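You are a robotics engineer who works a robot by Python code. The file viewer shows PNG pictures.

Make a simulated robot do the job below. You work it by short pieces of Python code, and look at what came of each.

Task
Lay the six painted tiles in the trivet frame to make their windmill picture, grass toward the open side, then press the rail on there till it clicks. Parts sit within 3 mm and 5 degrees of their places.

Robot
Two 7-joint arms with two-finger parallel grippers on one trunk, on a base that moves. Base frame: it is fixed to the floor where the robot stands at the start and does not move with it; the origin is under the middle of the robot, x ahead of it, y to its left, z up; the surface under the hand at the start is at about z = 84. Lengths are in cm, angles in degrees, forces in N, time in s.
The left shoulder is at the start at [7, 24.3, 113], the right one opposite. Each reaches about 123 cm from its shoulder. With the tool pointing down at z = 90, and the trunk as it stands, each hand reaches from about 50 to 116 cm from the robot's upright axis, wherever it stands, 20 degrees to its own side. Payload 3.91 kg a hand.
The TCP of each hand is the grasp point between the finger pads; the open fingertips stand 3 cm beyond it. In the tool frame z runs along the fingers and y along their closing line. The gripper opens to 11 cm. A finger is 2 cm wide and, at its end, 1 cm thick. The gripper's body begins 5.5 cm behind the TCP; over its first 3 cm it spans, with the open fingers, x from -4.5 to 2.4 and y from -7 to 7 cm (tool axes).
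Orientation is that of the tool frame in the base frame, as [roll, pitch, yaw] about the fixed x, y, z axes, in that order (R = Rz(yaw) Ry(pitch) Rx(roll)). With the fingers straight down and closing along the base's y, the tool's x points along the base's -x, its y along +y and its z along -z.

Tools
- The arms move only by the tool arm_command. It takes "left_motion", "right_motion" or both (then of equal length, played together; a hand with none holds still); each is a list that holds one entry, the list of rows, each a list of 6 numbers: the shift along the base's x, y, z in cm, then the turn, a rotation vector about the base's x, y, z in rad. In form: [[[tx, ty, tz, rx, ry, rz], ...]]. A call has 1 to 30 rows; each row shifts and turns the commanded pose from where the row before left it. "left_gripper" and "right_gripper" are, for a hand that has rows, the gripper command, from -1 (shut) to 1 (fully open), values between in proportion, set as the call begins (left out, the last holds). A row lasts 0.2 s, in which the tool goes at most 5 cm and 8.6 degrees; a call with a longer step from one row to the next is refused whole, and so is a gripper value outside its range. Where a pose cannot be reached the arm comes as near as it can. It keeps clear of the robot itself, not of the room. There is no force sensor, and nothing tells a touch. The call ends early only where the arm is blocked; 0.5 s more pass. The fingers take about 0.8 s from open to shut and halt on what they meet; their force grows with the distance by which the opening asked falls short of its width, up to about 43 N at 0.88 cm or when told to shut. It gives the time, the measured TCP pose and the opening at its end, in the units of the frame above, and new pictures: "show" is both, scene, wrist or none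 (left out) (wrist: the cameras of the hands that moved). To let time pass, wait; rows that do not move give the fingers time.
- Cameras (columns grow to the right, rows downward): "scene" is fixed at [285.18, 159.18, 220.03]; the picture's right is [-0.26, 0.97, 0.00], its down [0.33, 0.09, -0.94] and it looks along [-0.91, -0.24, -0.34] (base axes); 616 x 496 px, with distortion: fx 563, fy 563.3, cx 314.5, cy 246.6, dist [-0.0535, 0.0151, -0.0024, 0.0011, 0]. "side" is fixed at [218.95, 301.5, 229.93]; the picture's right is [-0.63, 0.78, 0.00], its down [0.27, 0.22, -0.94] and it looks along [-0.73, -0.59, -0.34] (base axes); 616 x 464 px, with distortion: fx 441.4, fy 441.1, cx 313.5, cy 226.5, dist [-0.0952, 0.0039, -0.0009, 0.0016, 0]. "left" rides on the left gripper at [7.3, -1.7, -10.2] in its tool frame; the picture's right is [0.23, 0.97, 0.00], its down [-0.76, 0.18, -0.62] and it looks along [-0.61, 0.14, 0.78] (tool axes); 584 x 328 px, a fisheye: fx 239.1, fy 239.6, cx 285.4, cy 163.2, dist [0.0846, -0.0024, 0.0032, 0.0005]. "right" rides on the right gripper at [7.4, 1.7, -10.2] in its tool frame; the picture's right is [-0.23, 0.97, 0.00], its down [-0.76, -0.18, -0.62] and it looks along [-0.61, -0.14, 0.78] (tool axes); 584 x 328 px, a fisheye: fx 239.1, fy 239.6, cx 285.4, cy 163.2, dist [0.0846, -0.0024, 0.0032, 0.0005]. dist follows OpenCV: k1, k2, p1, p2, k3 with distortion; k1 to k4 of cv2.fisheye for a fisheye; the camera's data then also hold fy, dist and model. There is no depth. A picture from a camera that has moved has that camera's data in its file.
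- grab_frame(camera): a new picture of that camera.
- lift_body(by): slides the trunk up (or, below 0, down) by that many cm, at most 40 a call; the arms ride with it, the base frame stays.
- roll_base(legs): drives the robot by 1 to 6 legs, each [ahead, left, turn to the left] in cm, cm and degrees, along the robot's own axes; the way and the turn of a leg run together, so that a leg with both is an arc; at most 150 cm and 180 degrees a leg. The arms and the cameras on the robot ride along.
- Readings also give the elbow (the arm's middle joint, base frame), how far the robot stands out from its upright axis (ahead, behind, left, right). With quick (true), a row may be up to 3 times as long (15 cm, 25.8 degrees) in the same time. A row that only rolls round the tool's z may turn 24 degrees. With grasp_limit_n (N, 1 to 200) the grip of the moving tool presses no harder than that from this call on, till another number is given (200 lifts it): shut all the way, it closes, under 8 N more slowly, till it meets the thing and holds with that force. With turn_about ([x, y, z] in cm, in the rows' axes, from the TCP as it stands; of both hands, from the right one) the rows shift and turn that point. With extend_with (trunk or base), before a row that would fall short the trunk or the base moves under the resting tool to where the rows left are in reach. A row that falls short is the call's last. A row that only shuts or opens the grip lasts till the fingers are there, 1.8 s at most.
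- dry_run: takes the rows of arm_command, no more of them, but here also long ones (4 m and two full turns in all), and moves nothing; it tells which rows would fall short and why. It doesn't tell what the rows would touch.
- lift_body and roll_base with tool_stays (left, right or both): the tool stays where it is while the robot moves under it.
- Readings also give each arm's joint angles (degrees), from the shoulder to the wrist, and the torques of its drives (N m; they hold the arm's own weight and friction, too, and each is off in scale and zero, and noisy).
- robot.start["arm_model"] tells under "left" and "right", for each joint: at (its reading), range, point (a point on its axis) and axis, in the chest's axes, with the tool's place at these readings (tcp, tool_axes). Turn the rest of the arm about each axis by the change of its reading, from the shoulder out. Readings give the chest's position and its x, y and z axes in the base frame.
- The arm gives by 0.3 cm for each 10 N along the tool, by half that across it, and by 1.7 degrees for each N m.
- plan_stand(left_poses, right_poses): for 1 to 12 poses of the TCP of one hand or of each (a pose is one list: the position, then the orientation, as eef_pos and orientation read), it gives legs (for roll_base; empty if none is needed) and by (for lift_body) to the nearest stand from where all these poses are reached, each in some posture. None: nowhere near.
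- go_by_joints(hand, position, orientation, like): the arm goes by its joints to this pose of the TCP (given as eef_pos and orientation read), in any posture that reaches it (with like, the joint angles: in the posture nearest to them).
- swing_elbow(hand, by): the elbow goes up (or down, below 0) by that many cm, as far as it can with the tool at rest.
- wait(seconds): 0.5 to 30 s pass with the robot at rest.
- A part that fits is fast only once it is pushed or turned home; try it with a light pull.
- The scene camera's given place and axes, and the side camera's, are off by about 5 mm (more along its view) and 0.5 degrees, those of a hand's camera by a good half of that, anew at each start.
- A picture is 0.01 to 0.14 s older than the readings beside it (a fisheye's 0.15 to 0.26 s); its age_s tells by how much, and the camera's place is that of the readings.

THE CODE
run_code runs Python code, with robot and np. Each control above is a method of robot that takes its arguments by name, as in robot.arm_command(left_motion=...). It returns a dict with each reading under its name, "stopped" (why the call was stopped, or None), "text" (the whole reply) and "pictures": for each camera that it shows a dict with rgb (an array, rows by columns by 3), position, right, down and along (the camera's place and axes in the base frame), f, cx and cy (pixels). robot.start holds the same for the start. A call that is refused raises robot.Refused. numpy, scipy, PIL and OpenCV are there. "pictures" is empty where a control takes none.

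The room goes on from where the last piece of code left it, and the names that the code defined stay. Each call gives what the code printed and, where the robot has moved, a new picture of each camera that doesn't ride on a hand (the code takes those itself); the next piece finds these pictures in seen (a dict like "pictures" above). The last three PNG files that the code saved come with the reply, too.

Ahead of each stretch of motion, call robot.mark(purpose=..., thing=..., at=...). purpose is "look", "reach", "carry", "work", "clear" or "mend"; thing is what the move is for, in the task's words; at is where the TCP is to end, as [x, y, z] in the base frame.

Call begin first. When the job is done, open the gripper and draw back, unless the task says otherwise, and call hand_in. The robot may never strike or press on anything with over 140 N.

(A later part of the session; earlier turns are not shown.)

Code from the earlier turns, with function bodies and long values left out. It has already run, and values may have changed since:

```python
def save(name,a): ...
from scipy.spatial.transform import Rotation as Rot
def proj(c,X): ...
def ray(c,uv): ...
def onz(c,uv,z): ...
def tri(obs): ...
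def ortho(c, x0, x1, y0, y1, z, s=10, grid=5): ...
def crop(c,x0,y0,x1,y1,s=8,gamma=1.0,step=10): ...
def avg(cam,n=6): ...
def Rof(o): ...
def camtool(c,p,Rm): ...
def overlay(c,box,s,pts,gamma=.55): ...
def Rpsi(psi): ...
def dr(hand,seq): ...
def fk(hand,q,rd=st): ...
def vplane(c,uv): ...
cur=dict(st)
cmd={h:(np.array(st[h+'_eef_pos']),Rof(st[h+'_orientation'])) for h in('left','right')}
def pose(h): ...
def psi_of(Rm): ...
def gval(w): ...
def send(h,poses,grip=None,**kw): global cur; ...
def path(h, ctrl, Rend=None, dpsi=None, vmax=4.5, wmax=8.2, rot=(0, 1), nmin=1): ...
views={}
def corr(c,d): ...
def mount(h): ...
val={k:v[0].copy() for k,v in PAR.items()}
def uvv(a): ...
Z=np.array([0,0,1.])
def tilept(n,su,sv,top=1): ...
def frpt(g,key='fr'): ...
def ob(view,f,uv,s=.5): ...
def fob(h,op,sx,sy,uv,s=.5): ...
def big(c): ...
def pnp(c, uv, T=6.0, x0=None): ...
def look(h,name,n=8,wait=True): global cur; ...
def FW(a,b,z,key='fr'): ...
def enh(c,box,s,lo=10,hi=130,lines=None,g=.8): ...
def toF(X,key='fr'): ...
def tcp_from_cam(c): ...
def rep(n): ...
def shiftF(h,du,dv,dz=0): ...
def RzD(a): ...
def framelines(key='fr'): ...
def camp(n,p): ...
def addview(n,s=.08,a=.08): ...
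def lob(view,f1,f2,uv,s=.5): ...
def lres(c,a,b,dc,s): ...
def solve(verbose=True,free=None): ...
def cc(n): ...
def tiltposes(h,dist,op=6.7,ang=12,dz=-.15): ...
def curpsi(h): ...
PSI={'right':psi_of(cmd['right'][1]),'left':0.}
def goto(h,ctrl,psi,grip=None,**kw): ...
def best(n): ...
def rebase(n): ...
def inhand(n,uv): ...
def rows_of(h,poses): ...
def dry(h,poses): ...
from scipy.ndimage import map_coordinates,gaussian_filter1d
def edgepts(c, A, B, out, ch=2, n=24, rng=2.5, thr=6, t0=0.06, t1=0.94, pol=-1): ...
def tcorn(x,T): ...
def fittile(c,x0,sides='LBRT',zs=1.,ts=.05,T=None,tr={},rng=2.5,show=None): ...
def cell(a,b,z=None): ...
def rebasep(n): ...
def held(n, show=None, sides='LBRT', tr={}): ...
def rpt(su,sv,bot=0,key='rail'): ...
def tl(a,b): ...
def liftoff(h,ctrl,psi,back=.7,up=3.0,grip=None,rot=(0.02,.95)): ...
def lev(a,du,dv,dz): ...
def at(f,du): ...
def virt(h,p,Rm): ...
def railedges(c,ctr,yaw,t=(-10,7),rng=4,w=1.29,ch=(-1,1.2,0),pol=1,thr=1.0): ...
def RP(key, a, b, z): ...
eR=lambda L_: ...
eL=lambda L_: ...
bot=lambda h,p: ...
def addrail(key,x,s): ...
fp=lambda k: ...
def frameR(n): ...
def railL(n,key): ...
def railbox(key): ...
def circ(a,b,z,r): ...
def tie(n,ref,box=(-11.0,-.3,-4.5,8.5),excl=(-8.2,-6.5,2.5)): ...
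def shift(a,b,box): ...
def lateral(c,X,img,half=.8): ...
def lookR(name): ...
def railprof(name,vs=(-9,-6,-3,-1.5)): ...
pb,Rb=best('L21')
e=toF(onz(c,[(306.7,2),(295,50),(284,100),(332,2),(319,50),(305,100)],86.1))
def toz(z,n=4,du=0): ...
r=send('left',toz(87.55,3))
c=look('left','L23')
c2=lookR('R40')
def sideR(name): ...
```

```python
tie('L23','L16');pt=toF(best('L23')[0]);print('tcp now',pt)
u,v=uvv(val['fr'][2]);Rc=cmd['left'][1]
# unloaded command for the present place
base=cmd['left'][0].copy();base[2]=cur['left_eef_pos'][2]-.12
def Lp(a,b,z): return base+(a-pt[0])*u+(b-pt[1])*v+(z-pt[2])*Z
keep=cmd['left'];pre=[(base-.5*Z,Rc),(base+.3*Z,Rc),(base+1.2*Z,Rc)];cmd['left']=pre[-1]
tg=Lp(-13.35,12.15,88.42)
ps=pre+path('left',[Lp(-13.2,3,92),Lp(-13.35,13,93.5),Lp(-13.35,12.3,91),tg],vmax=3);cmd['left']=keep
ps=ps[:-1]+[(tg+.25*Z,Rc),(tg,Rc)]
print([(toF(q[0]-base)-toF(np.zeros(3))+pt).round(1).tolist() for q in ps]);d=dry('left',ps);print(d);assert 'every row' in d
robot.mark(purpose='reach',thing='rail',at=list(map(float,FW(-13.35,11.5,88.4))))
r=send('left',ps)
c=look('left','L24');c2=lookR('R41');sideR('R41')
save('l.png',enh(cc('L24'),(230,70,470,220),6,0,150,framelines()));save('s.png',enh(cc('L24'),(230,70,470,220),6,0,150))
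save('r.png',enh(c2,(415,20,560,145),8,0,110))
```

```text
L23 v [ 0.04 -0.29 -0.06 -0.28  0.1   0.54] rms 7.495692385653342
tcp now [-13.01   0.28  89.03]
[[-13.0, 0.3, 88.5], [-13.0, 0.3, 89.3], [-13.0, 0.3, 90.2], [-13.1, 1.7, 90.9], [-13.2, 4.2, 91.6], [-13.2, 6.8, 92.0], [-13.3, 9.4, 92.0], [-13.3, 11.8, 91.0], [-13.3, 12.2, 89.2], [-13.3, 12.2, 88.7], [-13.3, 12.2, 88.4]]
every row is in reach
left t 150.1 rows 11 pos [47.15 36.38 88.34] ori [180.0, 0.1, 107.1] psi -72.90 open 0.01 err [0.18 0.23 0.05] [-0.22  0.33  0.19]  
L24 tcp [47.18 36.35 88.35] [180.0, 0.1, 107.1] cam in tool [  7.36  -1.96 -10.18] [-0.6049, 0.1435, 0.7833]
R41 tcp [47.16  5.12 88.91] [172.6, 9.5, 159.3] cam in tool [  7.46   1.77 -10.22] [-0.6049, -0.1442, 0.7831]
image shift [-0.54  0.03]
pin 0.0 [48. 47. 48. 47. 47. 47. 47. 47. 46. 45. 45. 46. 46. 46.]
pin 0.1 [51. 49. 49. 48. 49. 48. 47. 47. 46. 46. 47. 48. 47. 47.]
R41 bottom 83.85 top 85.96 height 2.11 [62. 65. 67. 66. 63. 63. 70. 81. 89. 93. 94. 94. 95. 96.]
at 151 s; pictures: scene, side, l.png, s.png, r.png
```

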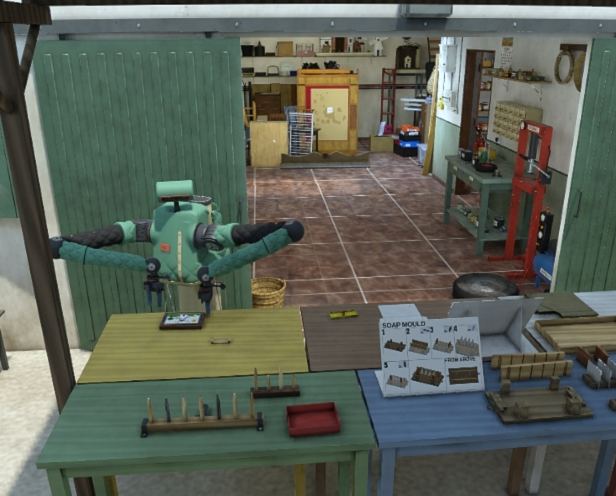

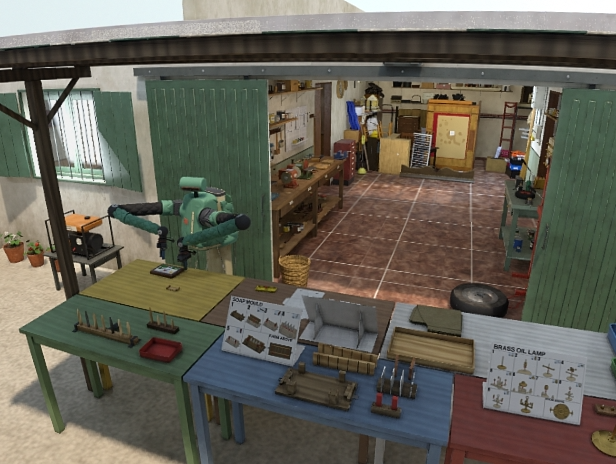

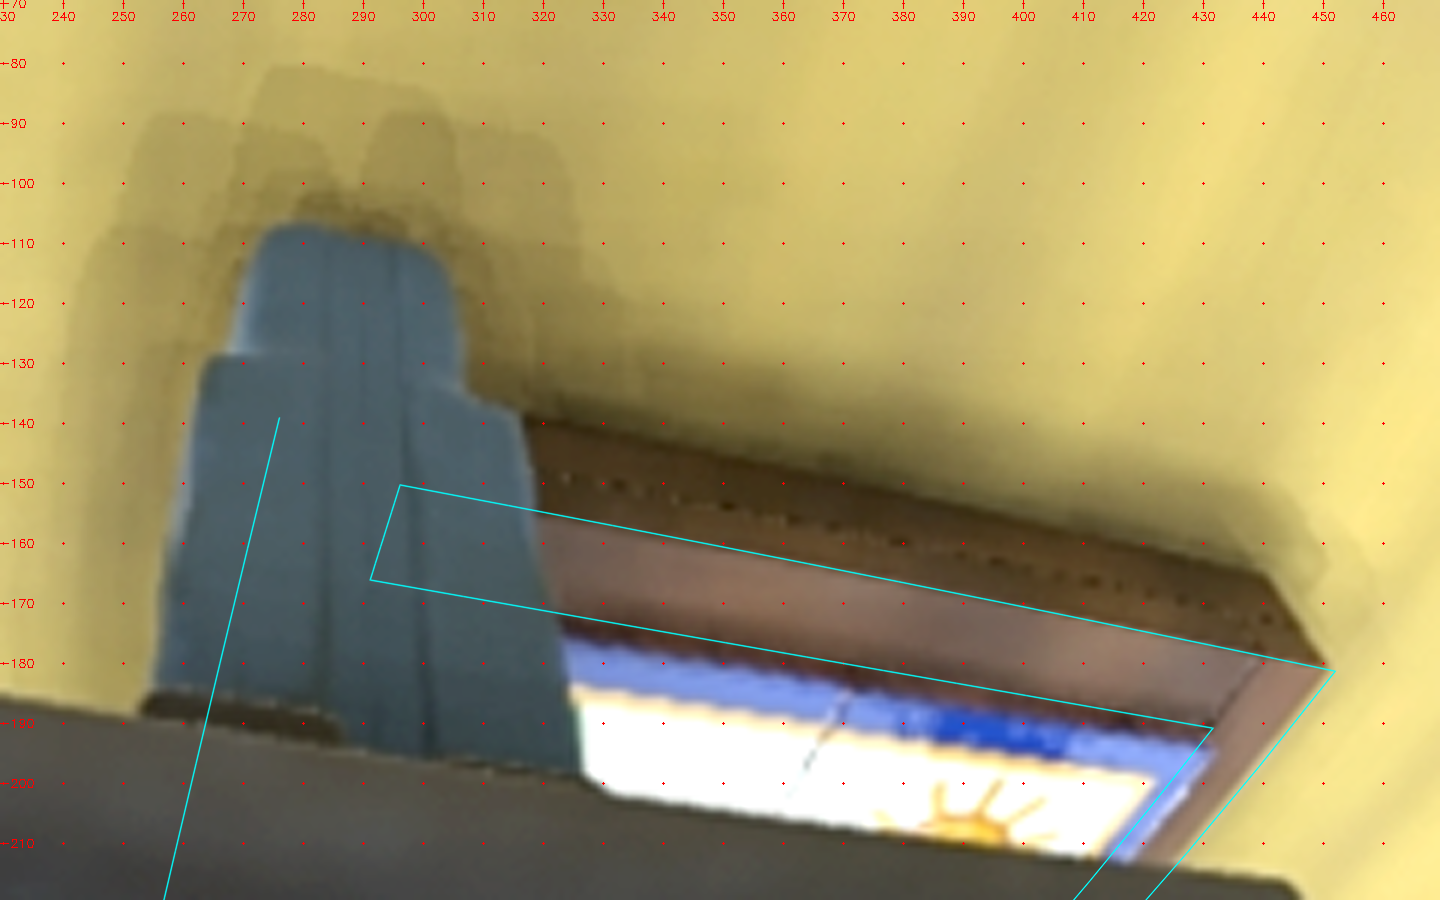

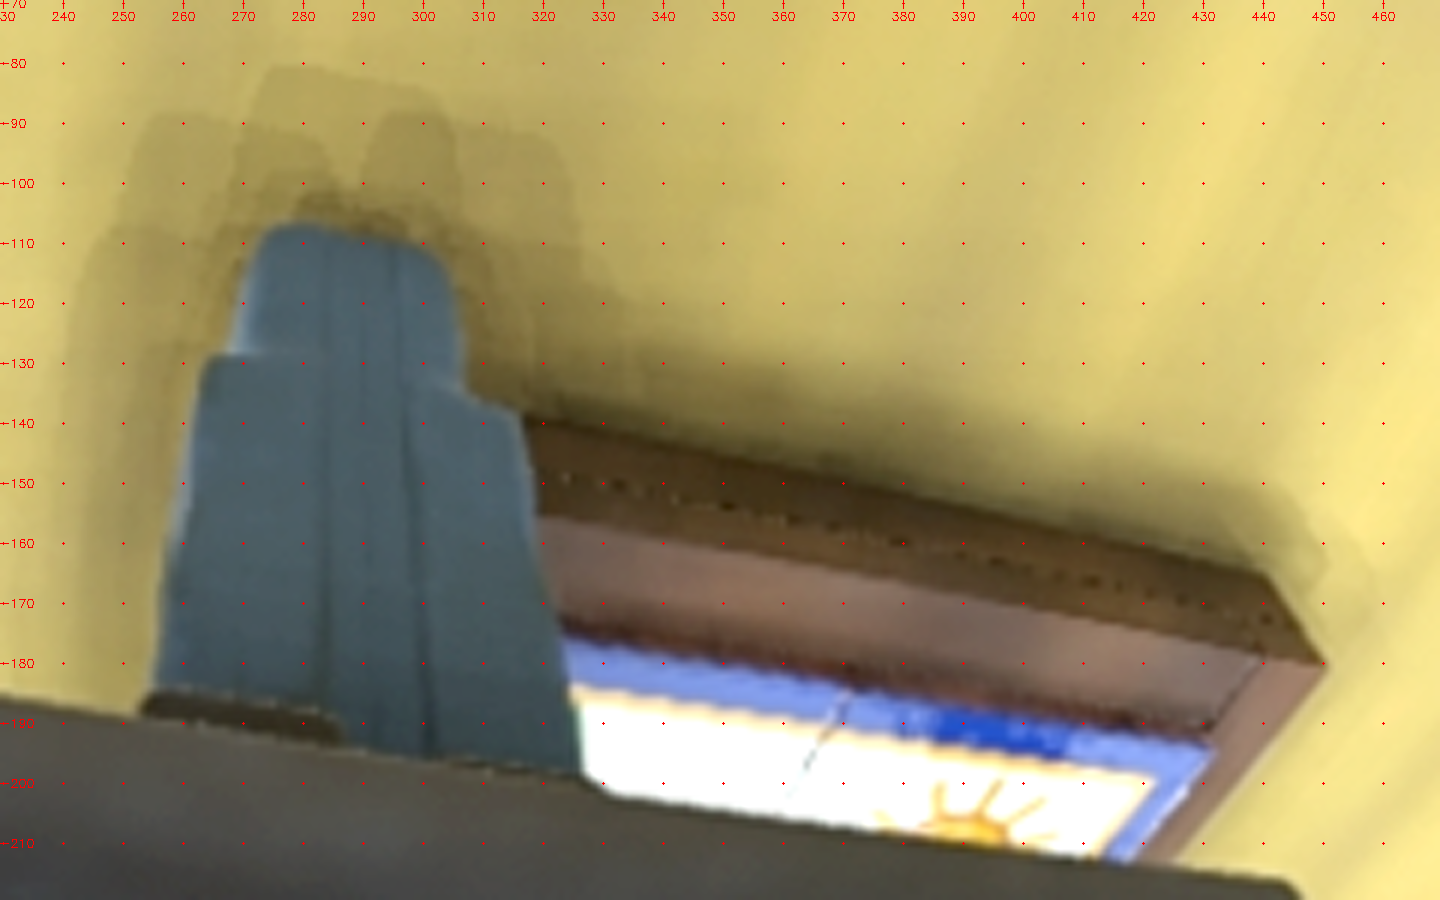

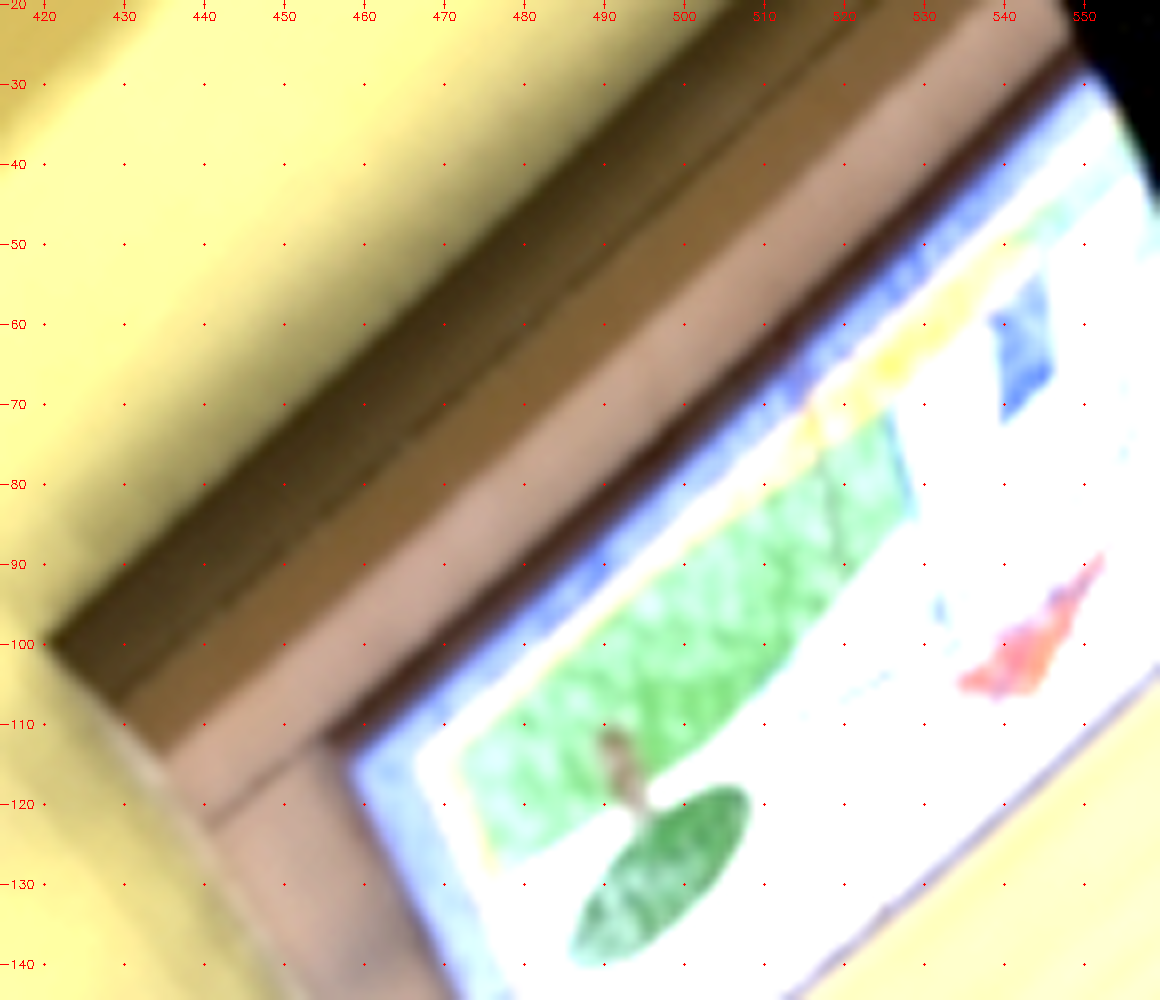

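```python
pr=best('R33')[0];print(toF(pr),pr-cmd['right'][0]);cmd['right']=(pr,cmd['right'][1])
psi=val['fr'][2]-90;tg=FW(-13.4,-12.3,88.45)
ps=path('right',[FW(-16,-17.5,89.2),FW(-13.4,-15.5,88.6),tg],Rpsi(psi),psi-PSI['right'],vmax=2.5,rot=(0,.8))
print([toF(q[0]).round(1).tolist() for q in ps]);d=dry('right',ps);print(d);assert 'every row' in d
robot.mark(purpose='reach',thing='rail',at=list(map(float,FW(-13.35,-11.5,88.4))))
r=send('right',ps,-1);PSI['right']=psi
c=look('right','R42');c2=look('left','L25',wait=False)
save('r.png',enh(cc('R42'),(220,0,480,160),5,0,150,framelines()));save('s.png',enh(cc('R42'),(220,0,480,160),5,0,150))
```

```text
[-22.39 -17.86  88.83] [-0.27 -0.46  0.03]
[[-21.1, -17.8, 88.9], [-19.2, -17.5, 88.9], [-17.6, -17.1, 88.9], [-16.3, -16.6, 88.9], [-15.2, -15.9, 88.8], [-14.4, -15.2, 88.7], [-13.8, -14.3, 88.6], [-13.4, -13.0, 88.5], [-13.4, -12.3, 88.4]]
every row is in reach
right t 153.0 rows 9 pos [54.15 13.1  88.44] ori [180.0, 0.1, 106.6] psi -73.40 open 2.32 err [ 0.23 -0.03 -0.01] [-0.1  -0.03 -0.44]  
R42 tcp [54.11 13.08 88.41] [179.9, 0.2, 106.9] cam in tool [  7.34   1.67 -10.17] [-0.6064, -0.1385, 0.783]
L25 tcp [47.11 36.27 88.35] [180.0, 0.1, 107.1] cam in tool [  7.4   -1.91 -10.18] [-0.6051, 0.1436, 0.7832]
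at 154 s; pictures: scene, side, r.png, s.png
```

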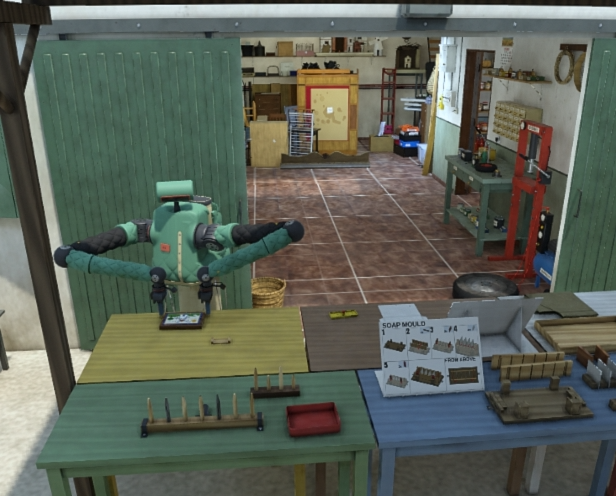

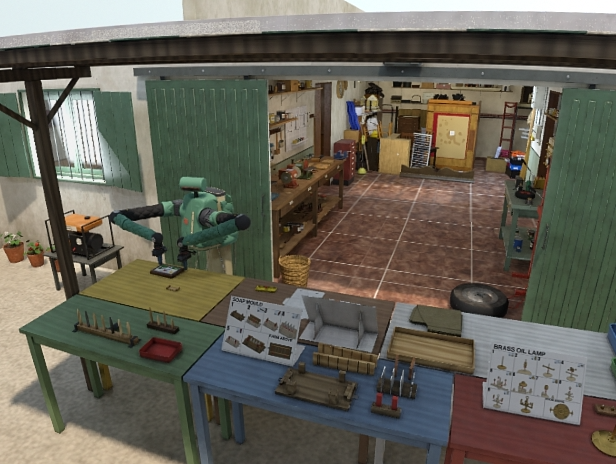

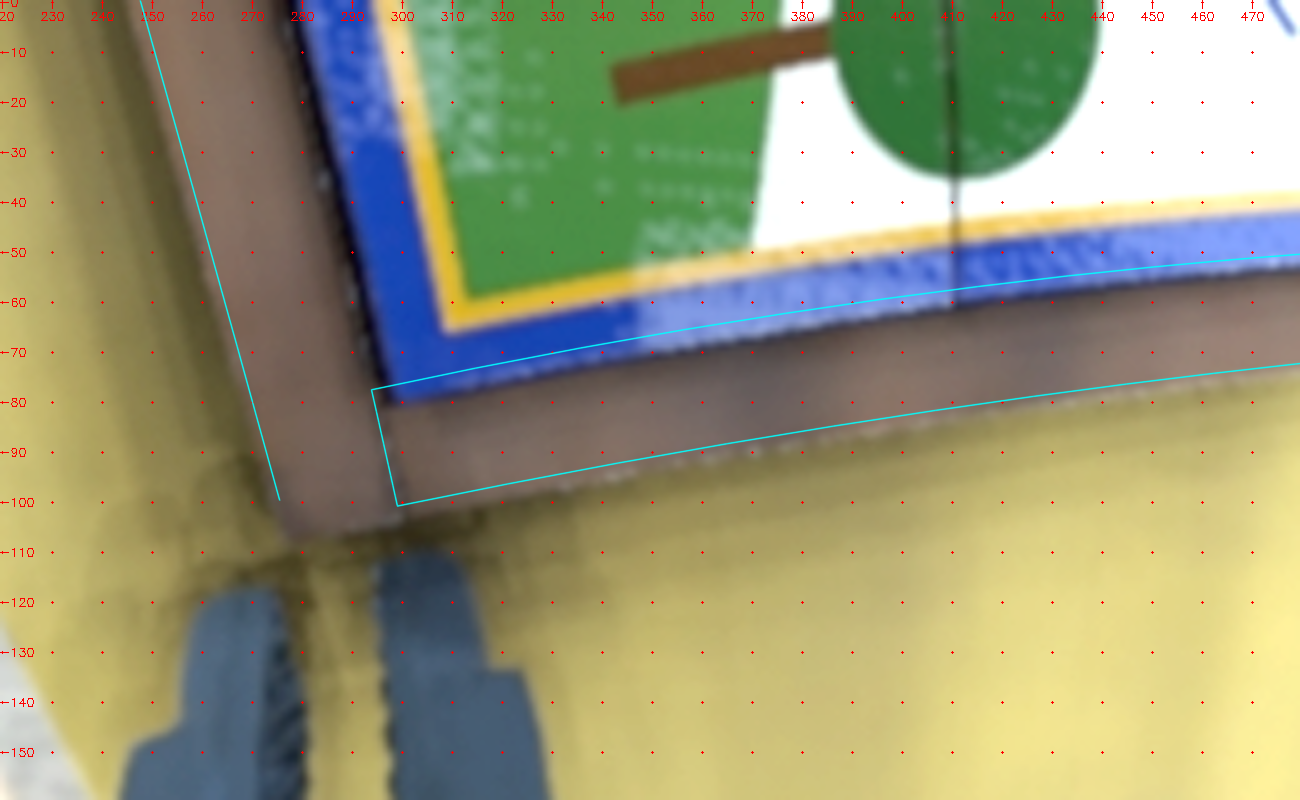

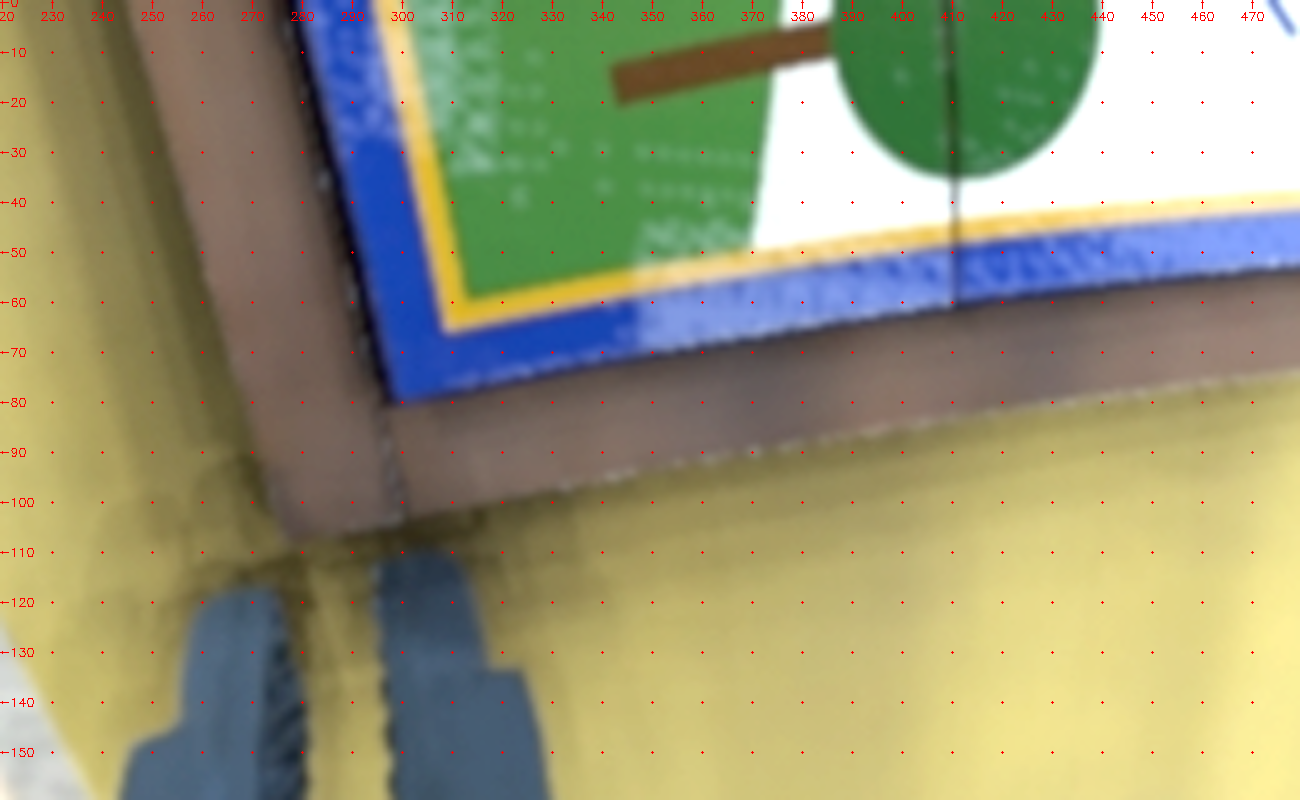

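```python
cur=robot.wait(seconds=.5)
print(cur['right_opening'],cur['left_opening'])
cL=look('left','L26',wait=False);cR=look('right','R43',wait=False)
print(toF(cL['tp']),toF(cR['tp']),toF(cmd['left'][0]),toF(cmd['right'][0]))
save('a.png',enh(cL,(0,0,584,328),2,0,200))
save('b.png',enh(cR,(0,0,584,328),2,0,200))
```

```text
0.0 0.01
L26 tcp [47.1  36.26 88.36] [180.0, 0.1, 107.1] cam in tool [  7.41  -1.9  -10.16] [-0.605, 0.1435, 0.7832]
R43 tcp [54.15 13.11 88.45] [-180.0, 0.2, 106.9] cam in tool [  7.48   1.83 -10.18] [-0.609, -0.1415, 0.7805]
[-13.14  11.82  88.36] [-13.19 -12.38  88.45] [-13.3   11.75  88.29] [-13.4  -12.3   88.45]
at 154 s; pictures: scene, side, a.png, b.png
```

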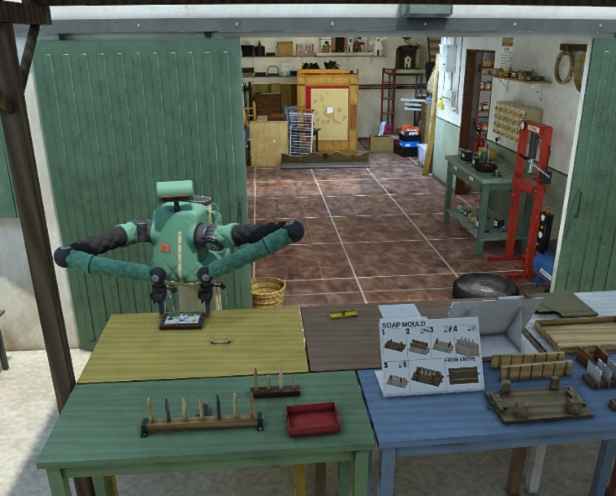

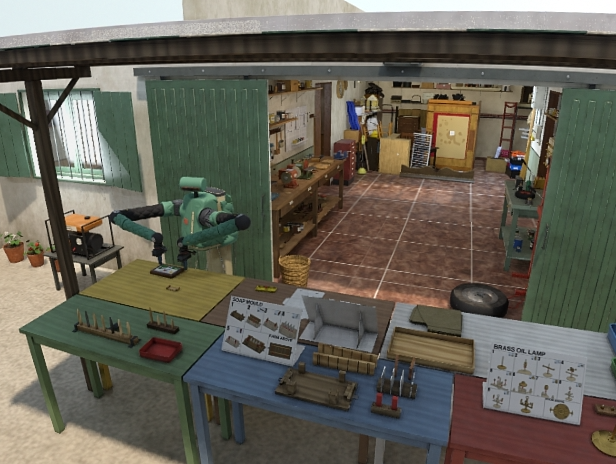

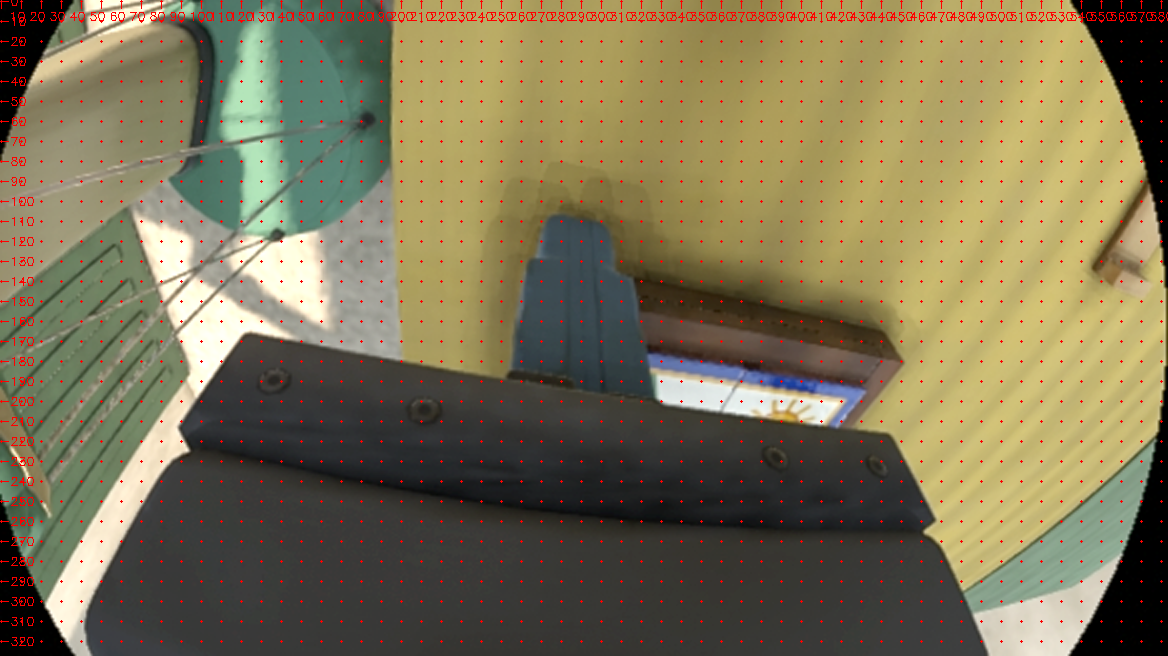

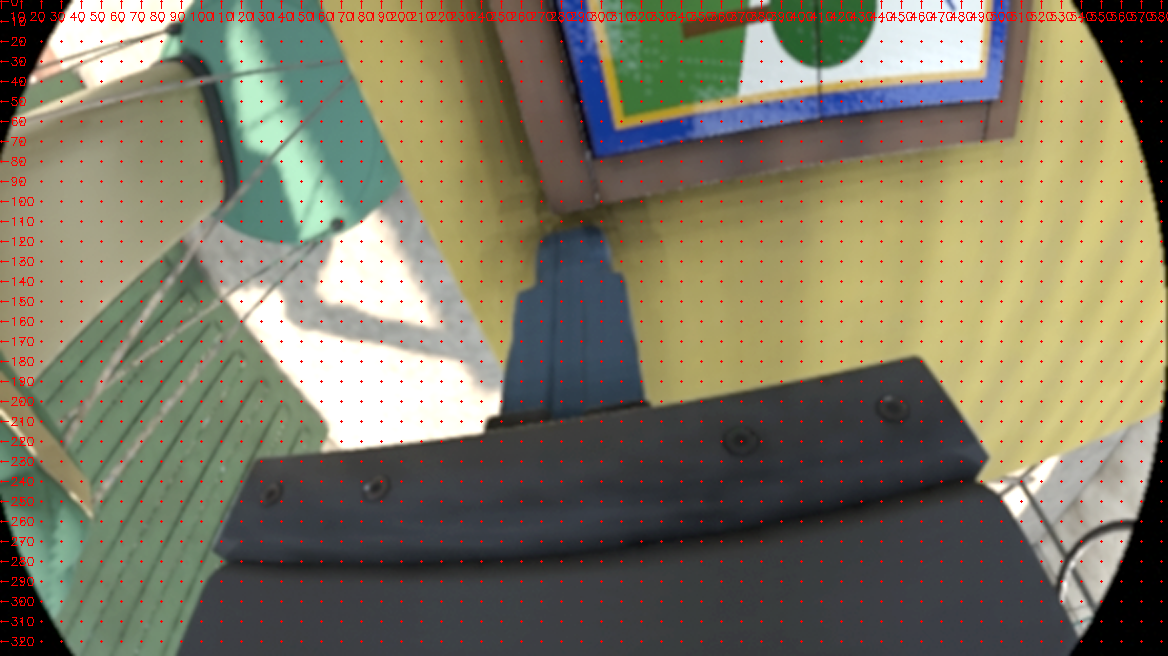

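```python
print([k for k in val.keys()][-40:])
rl=[[FW(-13.5,10.47,86),FW(-12.2,10.47,86),FW(-12.2,-10.47,86),FW(-13.5,-10.47,86),FW(-13.5,10.47,86)]]
for n in ['L26','R43']:
    try:
        c=cc(n)
    except Exception as e:
        print('cc fail',e); c=views[n]
    print(n,toF(best(n)[0]))
    box=(235,70,345,180)
    save('a.png' if n[0]=='L' else 'b.png',enh(c,box,9,10,150,framelines()+rl))
```

```text
['fing', 'sun', 'door', 'sheep', 'sails', 'fr', 'fd', 'vL0', 'vR0', 'vR3', 'vR4', 'vR5', 'vR7', 'vL1', 'rail', 'rd', 'vR9', 'fr2', 'vL12', 'vR16', 'vL16', 'vR33', 'r1', 'pin', 'vL17', 'vR34', 'r2', 'vL18', 'vL19', 'vR36', 'r3', 'vR32', 'vR37', 'vL20', 'vR38', 'vL21', 'vR39', 'vR40', 'vL23', 'vR41']
L26 [-13.28  11.96  88.36]
R43 [-13.09 -12.3   88.4 ]
at 154 s; pictures: a.png, b.png
```

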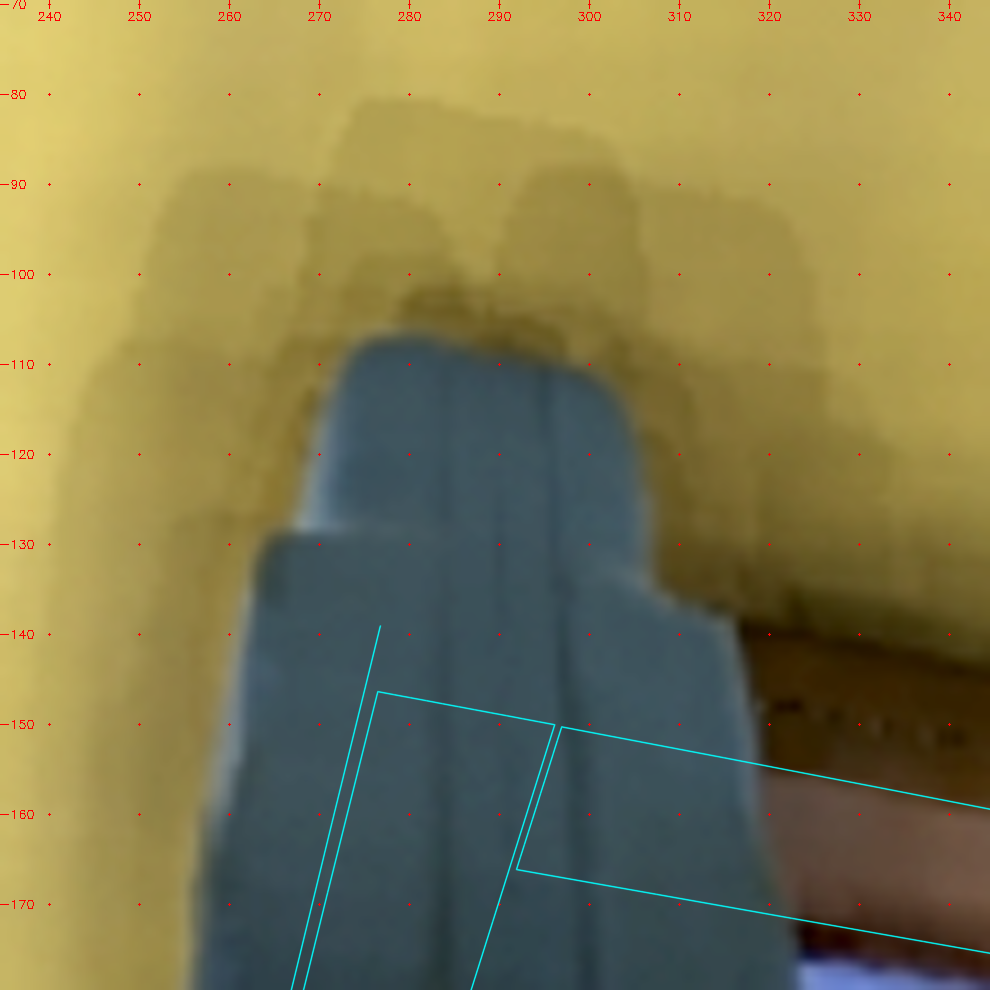

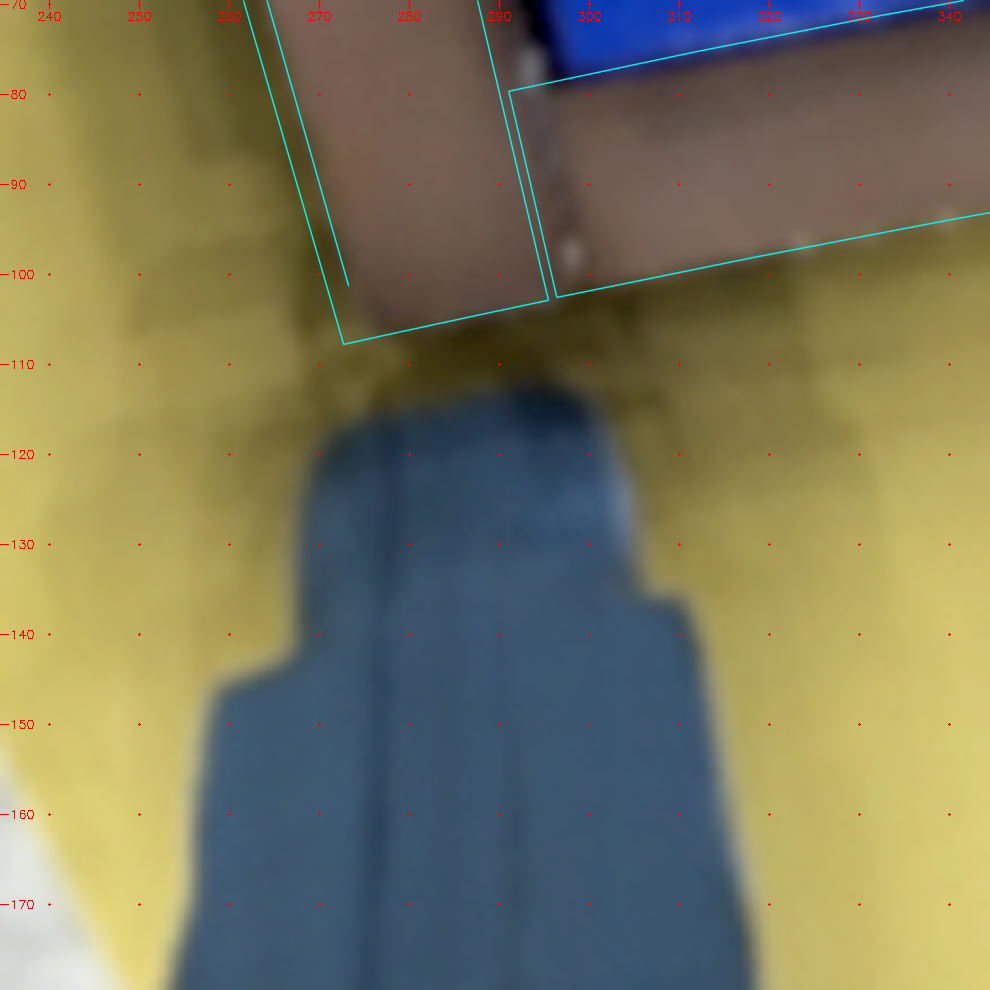

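```python
def send2(pl,pr,gl=None,gr=None):
    global cur
    a=dict(left_motion=[rows_of('left',pl)],right_motion=[rows_of('right',pr)])
    if gl is not None: a['left_gripper']=gl
    if gr is not None: a['right_gripper']=gr
    r=robot.arm_command(**a);cur=r
    cmd['left']=(np.array(pl[-1][0],float),pl[-1][1]);cmd['right']=(np.array(pr[-1][0],float),pr[-1][1])
    for h in('left','right'):
        mp,mR=pose(h);print(h,'t',r['time_s'],'F',toF(mp),'errF',toF(mp)-toF(cmd[h][0]),np.degrees(Rot.from_matrix(mR@cmd[h][1].T).as_rotvec()),'open',r[h+'_opening'],r[h+'_joint torques'],r['stopped'] or '')
    return r
for h in('left','right'):
    mp,mR=pose(h);print(h,'F',toF(mp),'errF',toF(mp)-toF(cmd[h][0]),cur[h+'_joint torques'])
pl=[(shiftF('left',-.05*a,-.66*b,.04*a),cmd['left'][1]) for a,b in[(.8,.4),(1,.8),(1,1)]]
pr=[(shiftF('right',-.12*a,.95*b,0),cmd['right'][1]) for a,b in[(.8,.4),(1,.8),(1,1)]]
robot.mark(purpose='work',thing='rail (light pull to check that it holds)',at=[float(x) for x in pl[-1][0]])
send2(pl,pr)
cL=look('left','L27');cR=look('right','R44',wait=False)
for h in('left','right'):
    mp,mR=pose(h);print(h,'F',toF(mp),'errF',toF(mp)-toF(cmd[h][0]),cur[h+'_joint torques'])
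for n in ['L27','R44']:
    c=cc(n);print(n,toF(best(n)[0]))
    save('a.png' if n[0]=='L' else 'b.png',enh(c,(235,70,345,180) if n[0]=='R' else (260,90,460,220),9 if n[0]=='R' else 5,10,150,framelines()+rl))
```

```text
left F [-13.14  11.82  88.36] errF [0.16 0.06 0.07] [19.8, 27.9, 14.2, 0.59, -0.04, -0.2, 0.12]
right F [-13.19 -12.38  88.45] errF [ 0.21 -0.08  0.  ] [44.99, 0.19, 18.25, 0.52, 0.06, -0.09, -0.04]
left t 155.2 F [-13.37  11.44  88.32] errF [-0.01  0.34 -0.01] [0.16 0.45 0.29] open 0.01 [20.24, 27.27, 17.28, 2.63, 0.46, 2.37, 0.01] 
right t 155.2 F [-13.17 -11.46  88.51] errF [ 0.35 -0.11  0.06] [-0.57 -0.18 -0.14] open 0.0 [43.52, -6.04, 23.48, 3.18, 0.73, -2.35, -0.1] 
L27 tcp [47.   35.81 88.32] [-179.9, -0.5, 107.2] cam in tool [  7.2   -1.71 -10.13] [-0.6079, 0.1424, 0.7812]
R44 tcp [53.89 14.02 88.52] [180.0, 0.7, 106.9] cam in tool [  7.21   1.62 -10.18] [-0.6082, -0.1399, 0.7813]
left F [-13.37  11.42  88.32] errF [-0.02  0.32 -0.01] [20.5, 26.55, 16.32, 2.02, 0.24, 1.77, 0.06]
right F [-13.17 -11.44  88.52] errF [ 0.35 -0.09  0.07] [43.62, -6.88, 21.02, 2.14, 0.61, -2.05, 0.12]
L27 [-13.33  11.32  88.32]
R44 [-13.26 -11.61  88.46]
at 156 s; pictures: scene, side, a.png, b.png
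```

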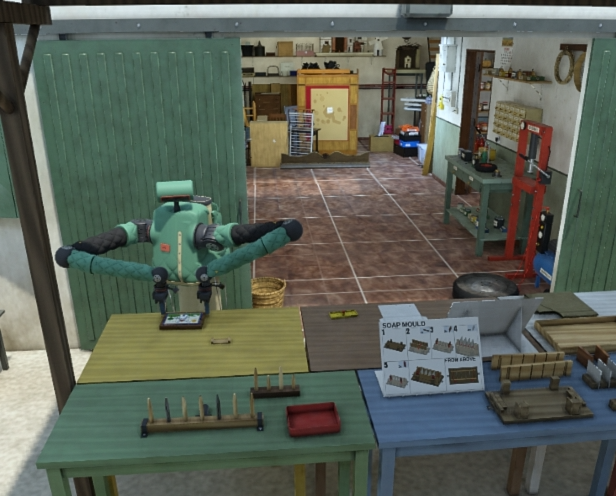

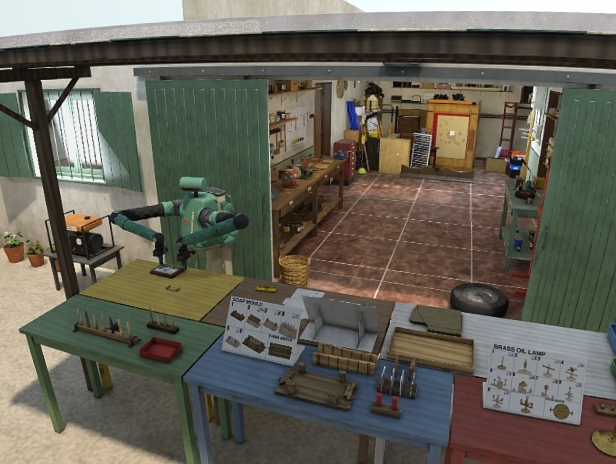

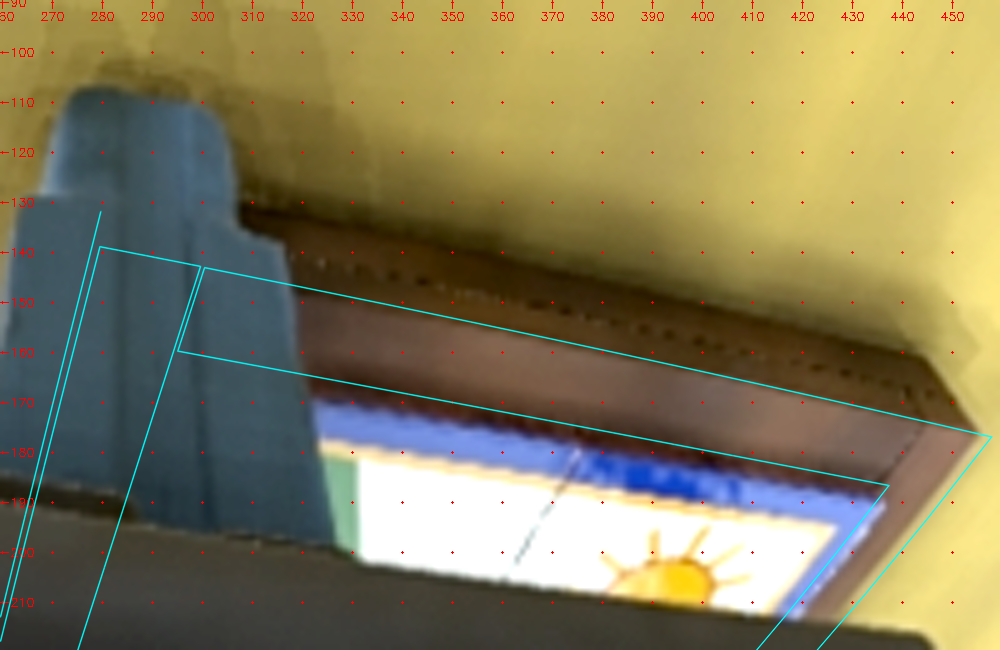

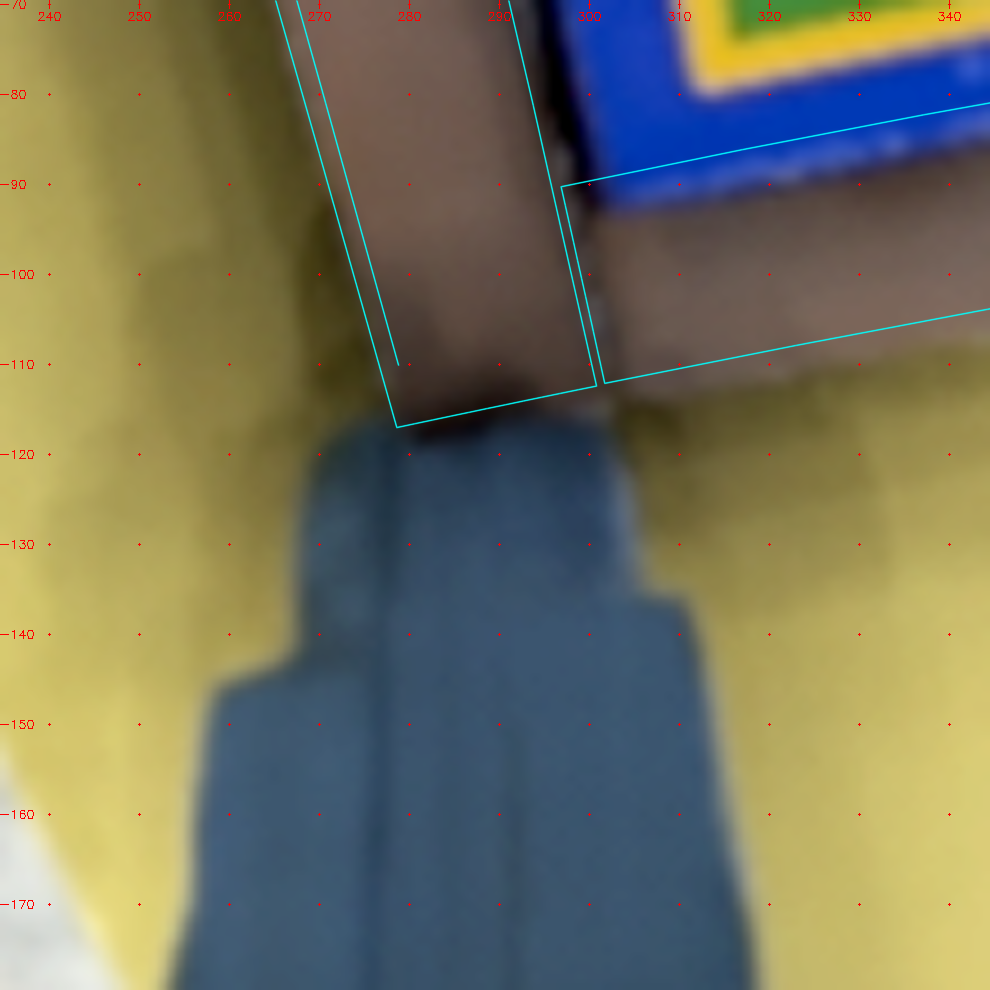

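```python
def yawR(h,d): return Rot.from_euler('z',d,degrees=True).as_matrix()@cmd[h][1]
seq=[(1,.02),(1,.2),(1,.42)]
pl=[(shiftF('left',-.07*a,0,z),yawR('left',4*a)) for a,z in seq]
pr=[(shiftF('right',-.07*a,0,z),yawR('right',-4*a)) for a,z in seq]
robot.mark(purpose='work',thing='rail (light pull to check that it holds)',at=[float(x) for x in pl[-1][0]])
send2(pl,pr);PSI['left']+=4;PSI['right']-=4
cL=look('left','L28');cR=look('right','R45',wait=False)
for h in('left','right'):
    mp,mR=pose(h);print(h,'F',toF(mp),'errF',toF(mp)-toF(cmd[h][0]),cur[h+'_joint torques'])
for n in ['L28','R45']:
    c=cc(n);print(n,toF(best(n)[0]))
    save('a.png' if n[0]=='L' else 'b.png',enh(c,(225,0,385,150) if n[0]=='R' else (260,90,470,220),6 if n[0]=='R' else 5,10,150,framelines()+rl))
```

```text
left t 156.8 F [-13.35  11.51  88.61] errF [ 0.07  0.42 -0.14] [0.49 0.92 0.1 ] open 0.01 [21.76, 28.39, 18.35, 2.84, 0.28, 2.44, 0.03] 
right t 156.8 F [-13.48 -11.59  88.69] errF [ 0.11 -0.24 -0.18] [-0.56 -0.23 -0.34] open 0.0 [46.41, -6.77, 23.66, 2.68, 0.74, -2.19, -0.34] 
L28 tcp [46.99 35.91 88.62] [-179.7, -0.8, 111.0] cam in tool [  7.14  -1.64 -10.01] [-0.609, 0.1422, 0.7802]
R45 tcp [53.64 13.78 88.71] [179.9, 0.7, 102.7] cam in tool [  7.51   1.7  -10.38] [-0.6059, -0.1404, 0.7831]
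left F [-13.35  11.51  88.62] errF [ 0.07  0.42 -0.13] [21.98, 27.92, 17.45, 2.5, 0.32, 2.42, 0.05]
right F [-13.48 -11.59  88.71] errF [ 0.11 -0.24 -0.16] [45.81, -5.43, 24.95, 3.13, 0.8, -2.32, -0.24]
L28 [-13.23  11.36  88.5 ]
R45 [-13.49 -11.44  88.83]
at 157 s; pictures: scene, side, a.png, b.png
```

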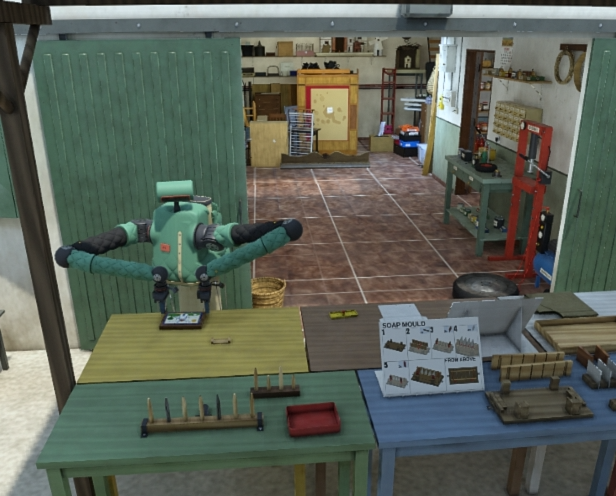

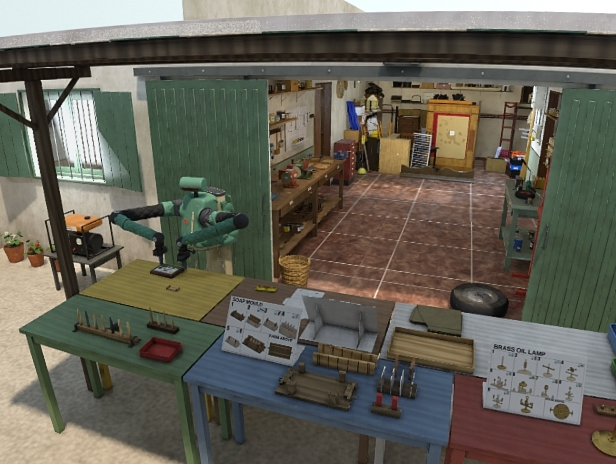

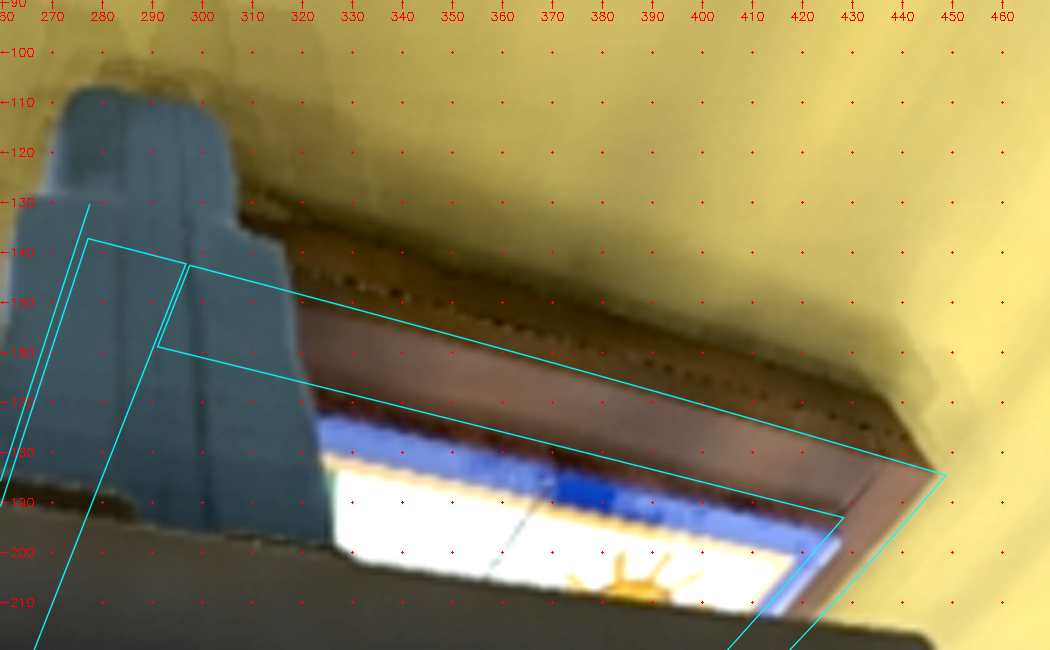

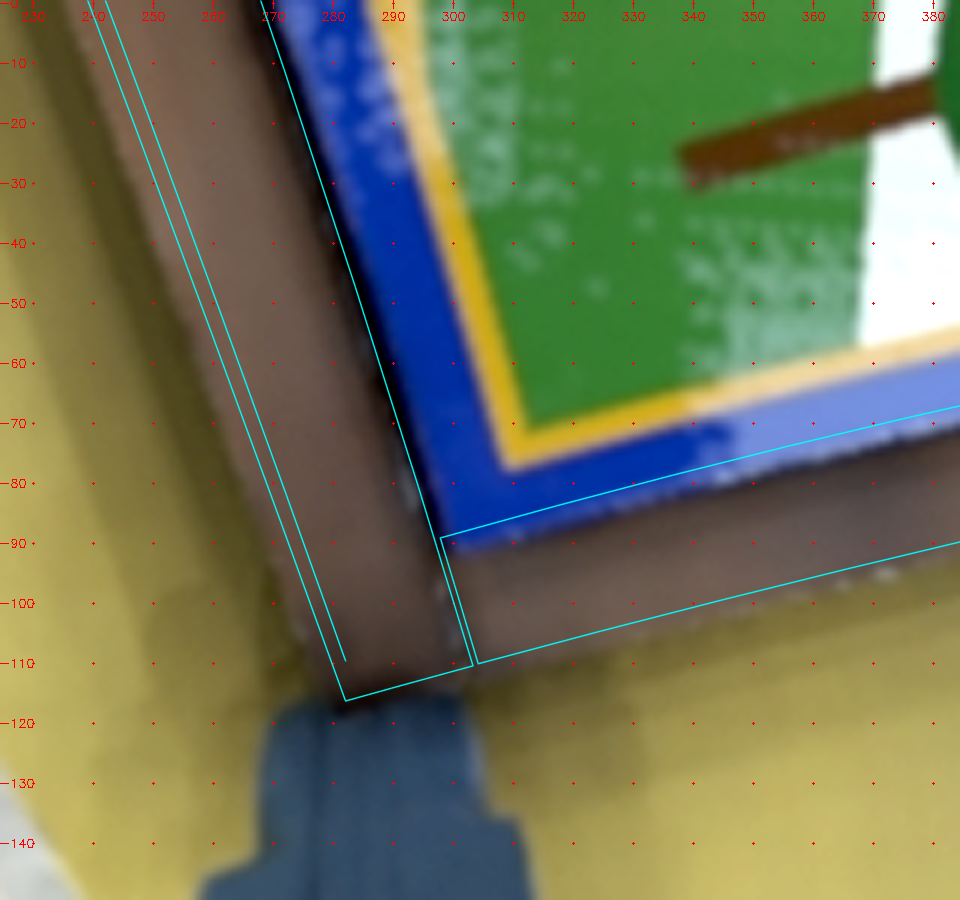

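```python
a=np.vstack([enh(views[n],(280,105,400,175),8,0,110) for n in('L27','L28')]);save('a.png',a)
b=np.hstack([enh(views[n],(255,60,335,135),8,0,130) for n in('R44','R45')]);save('b.png',b)
```

```text
at 157 s; pictures: a.png, b.png
```

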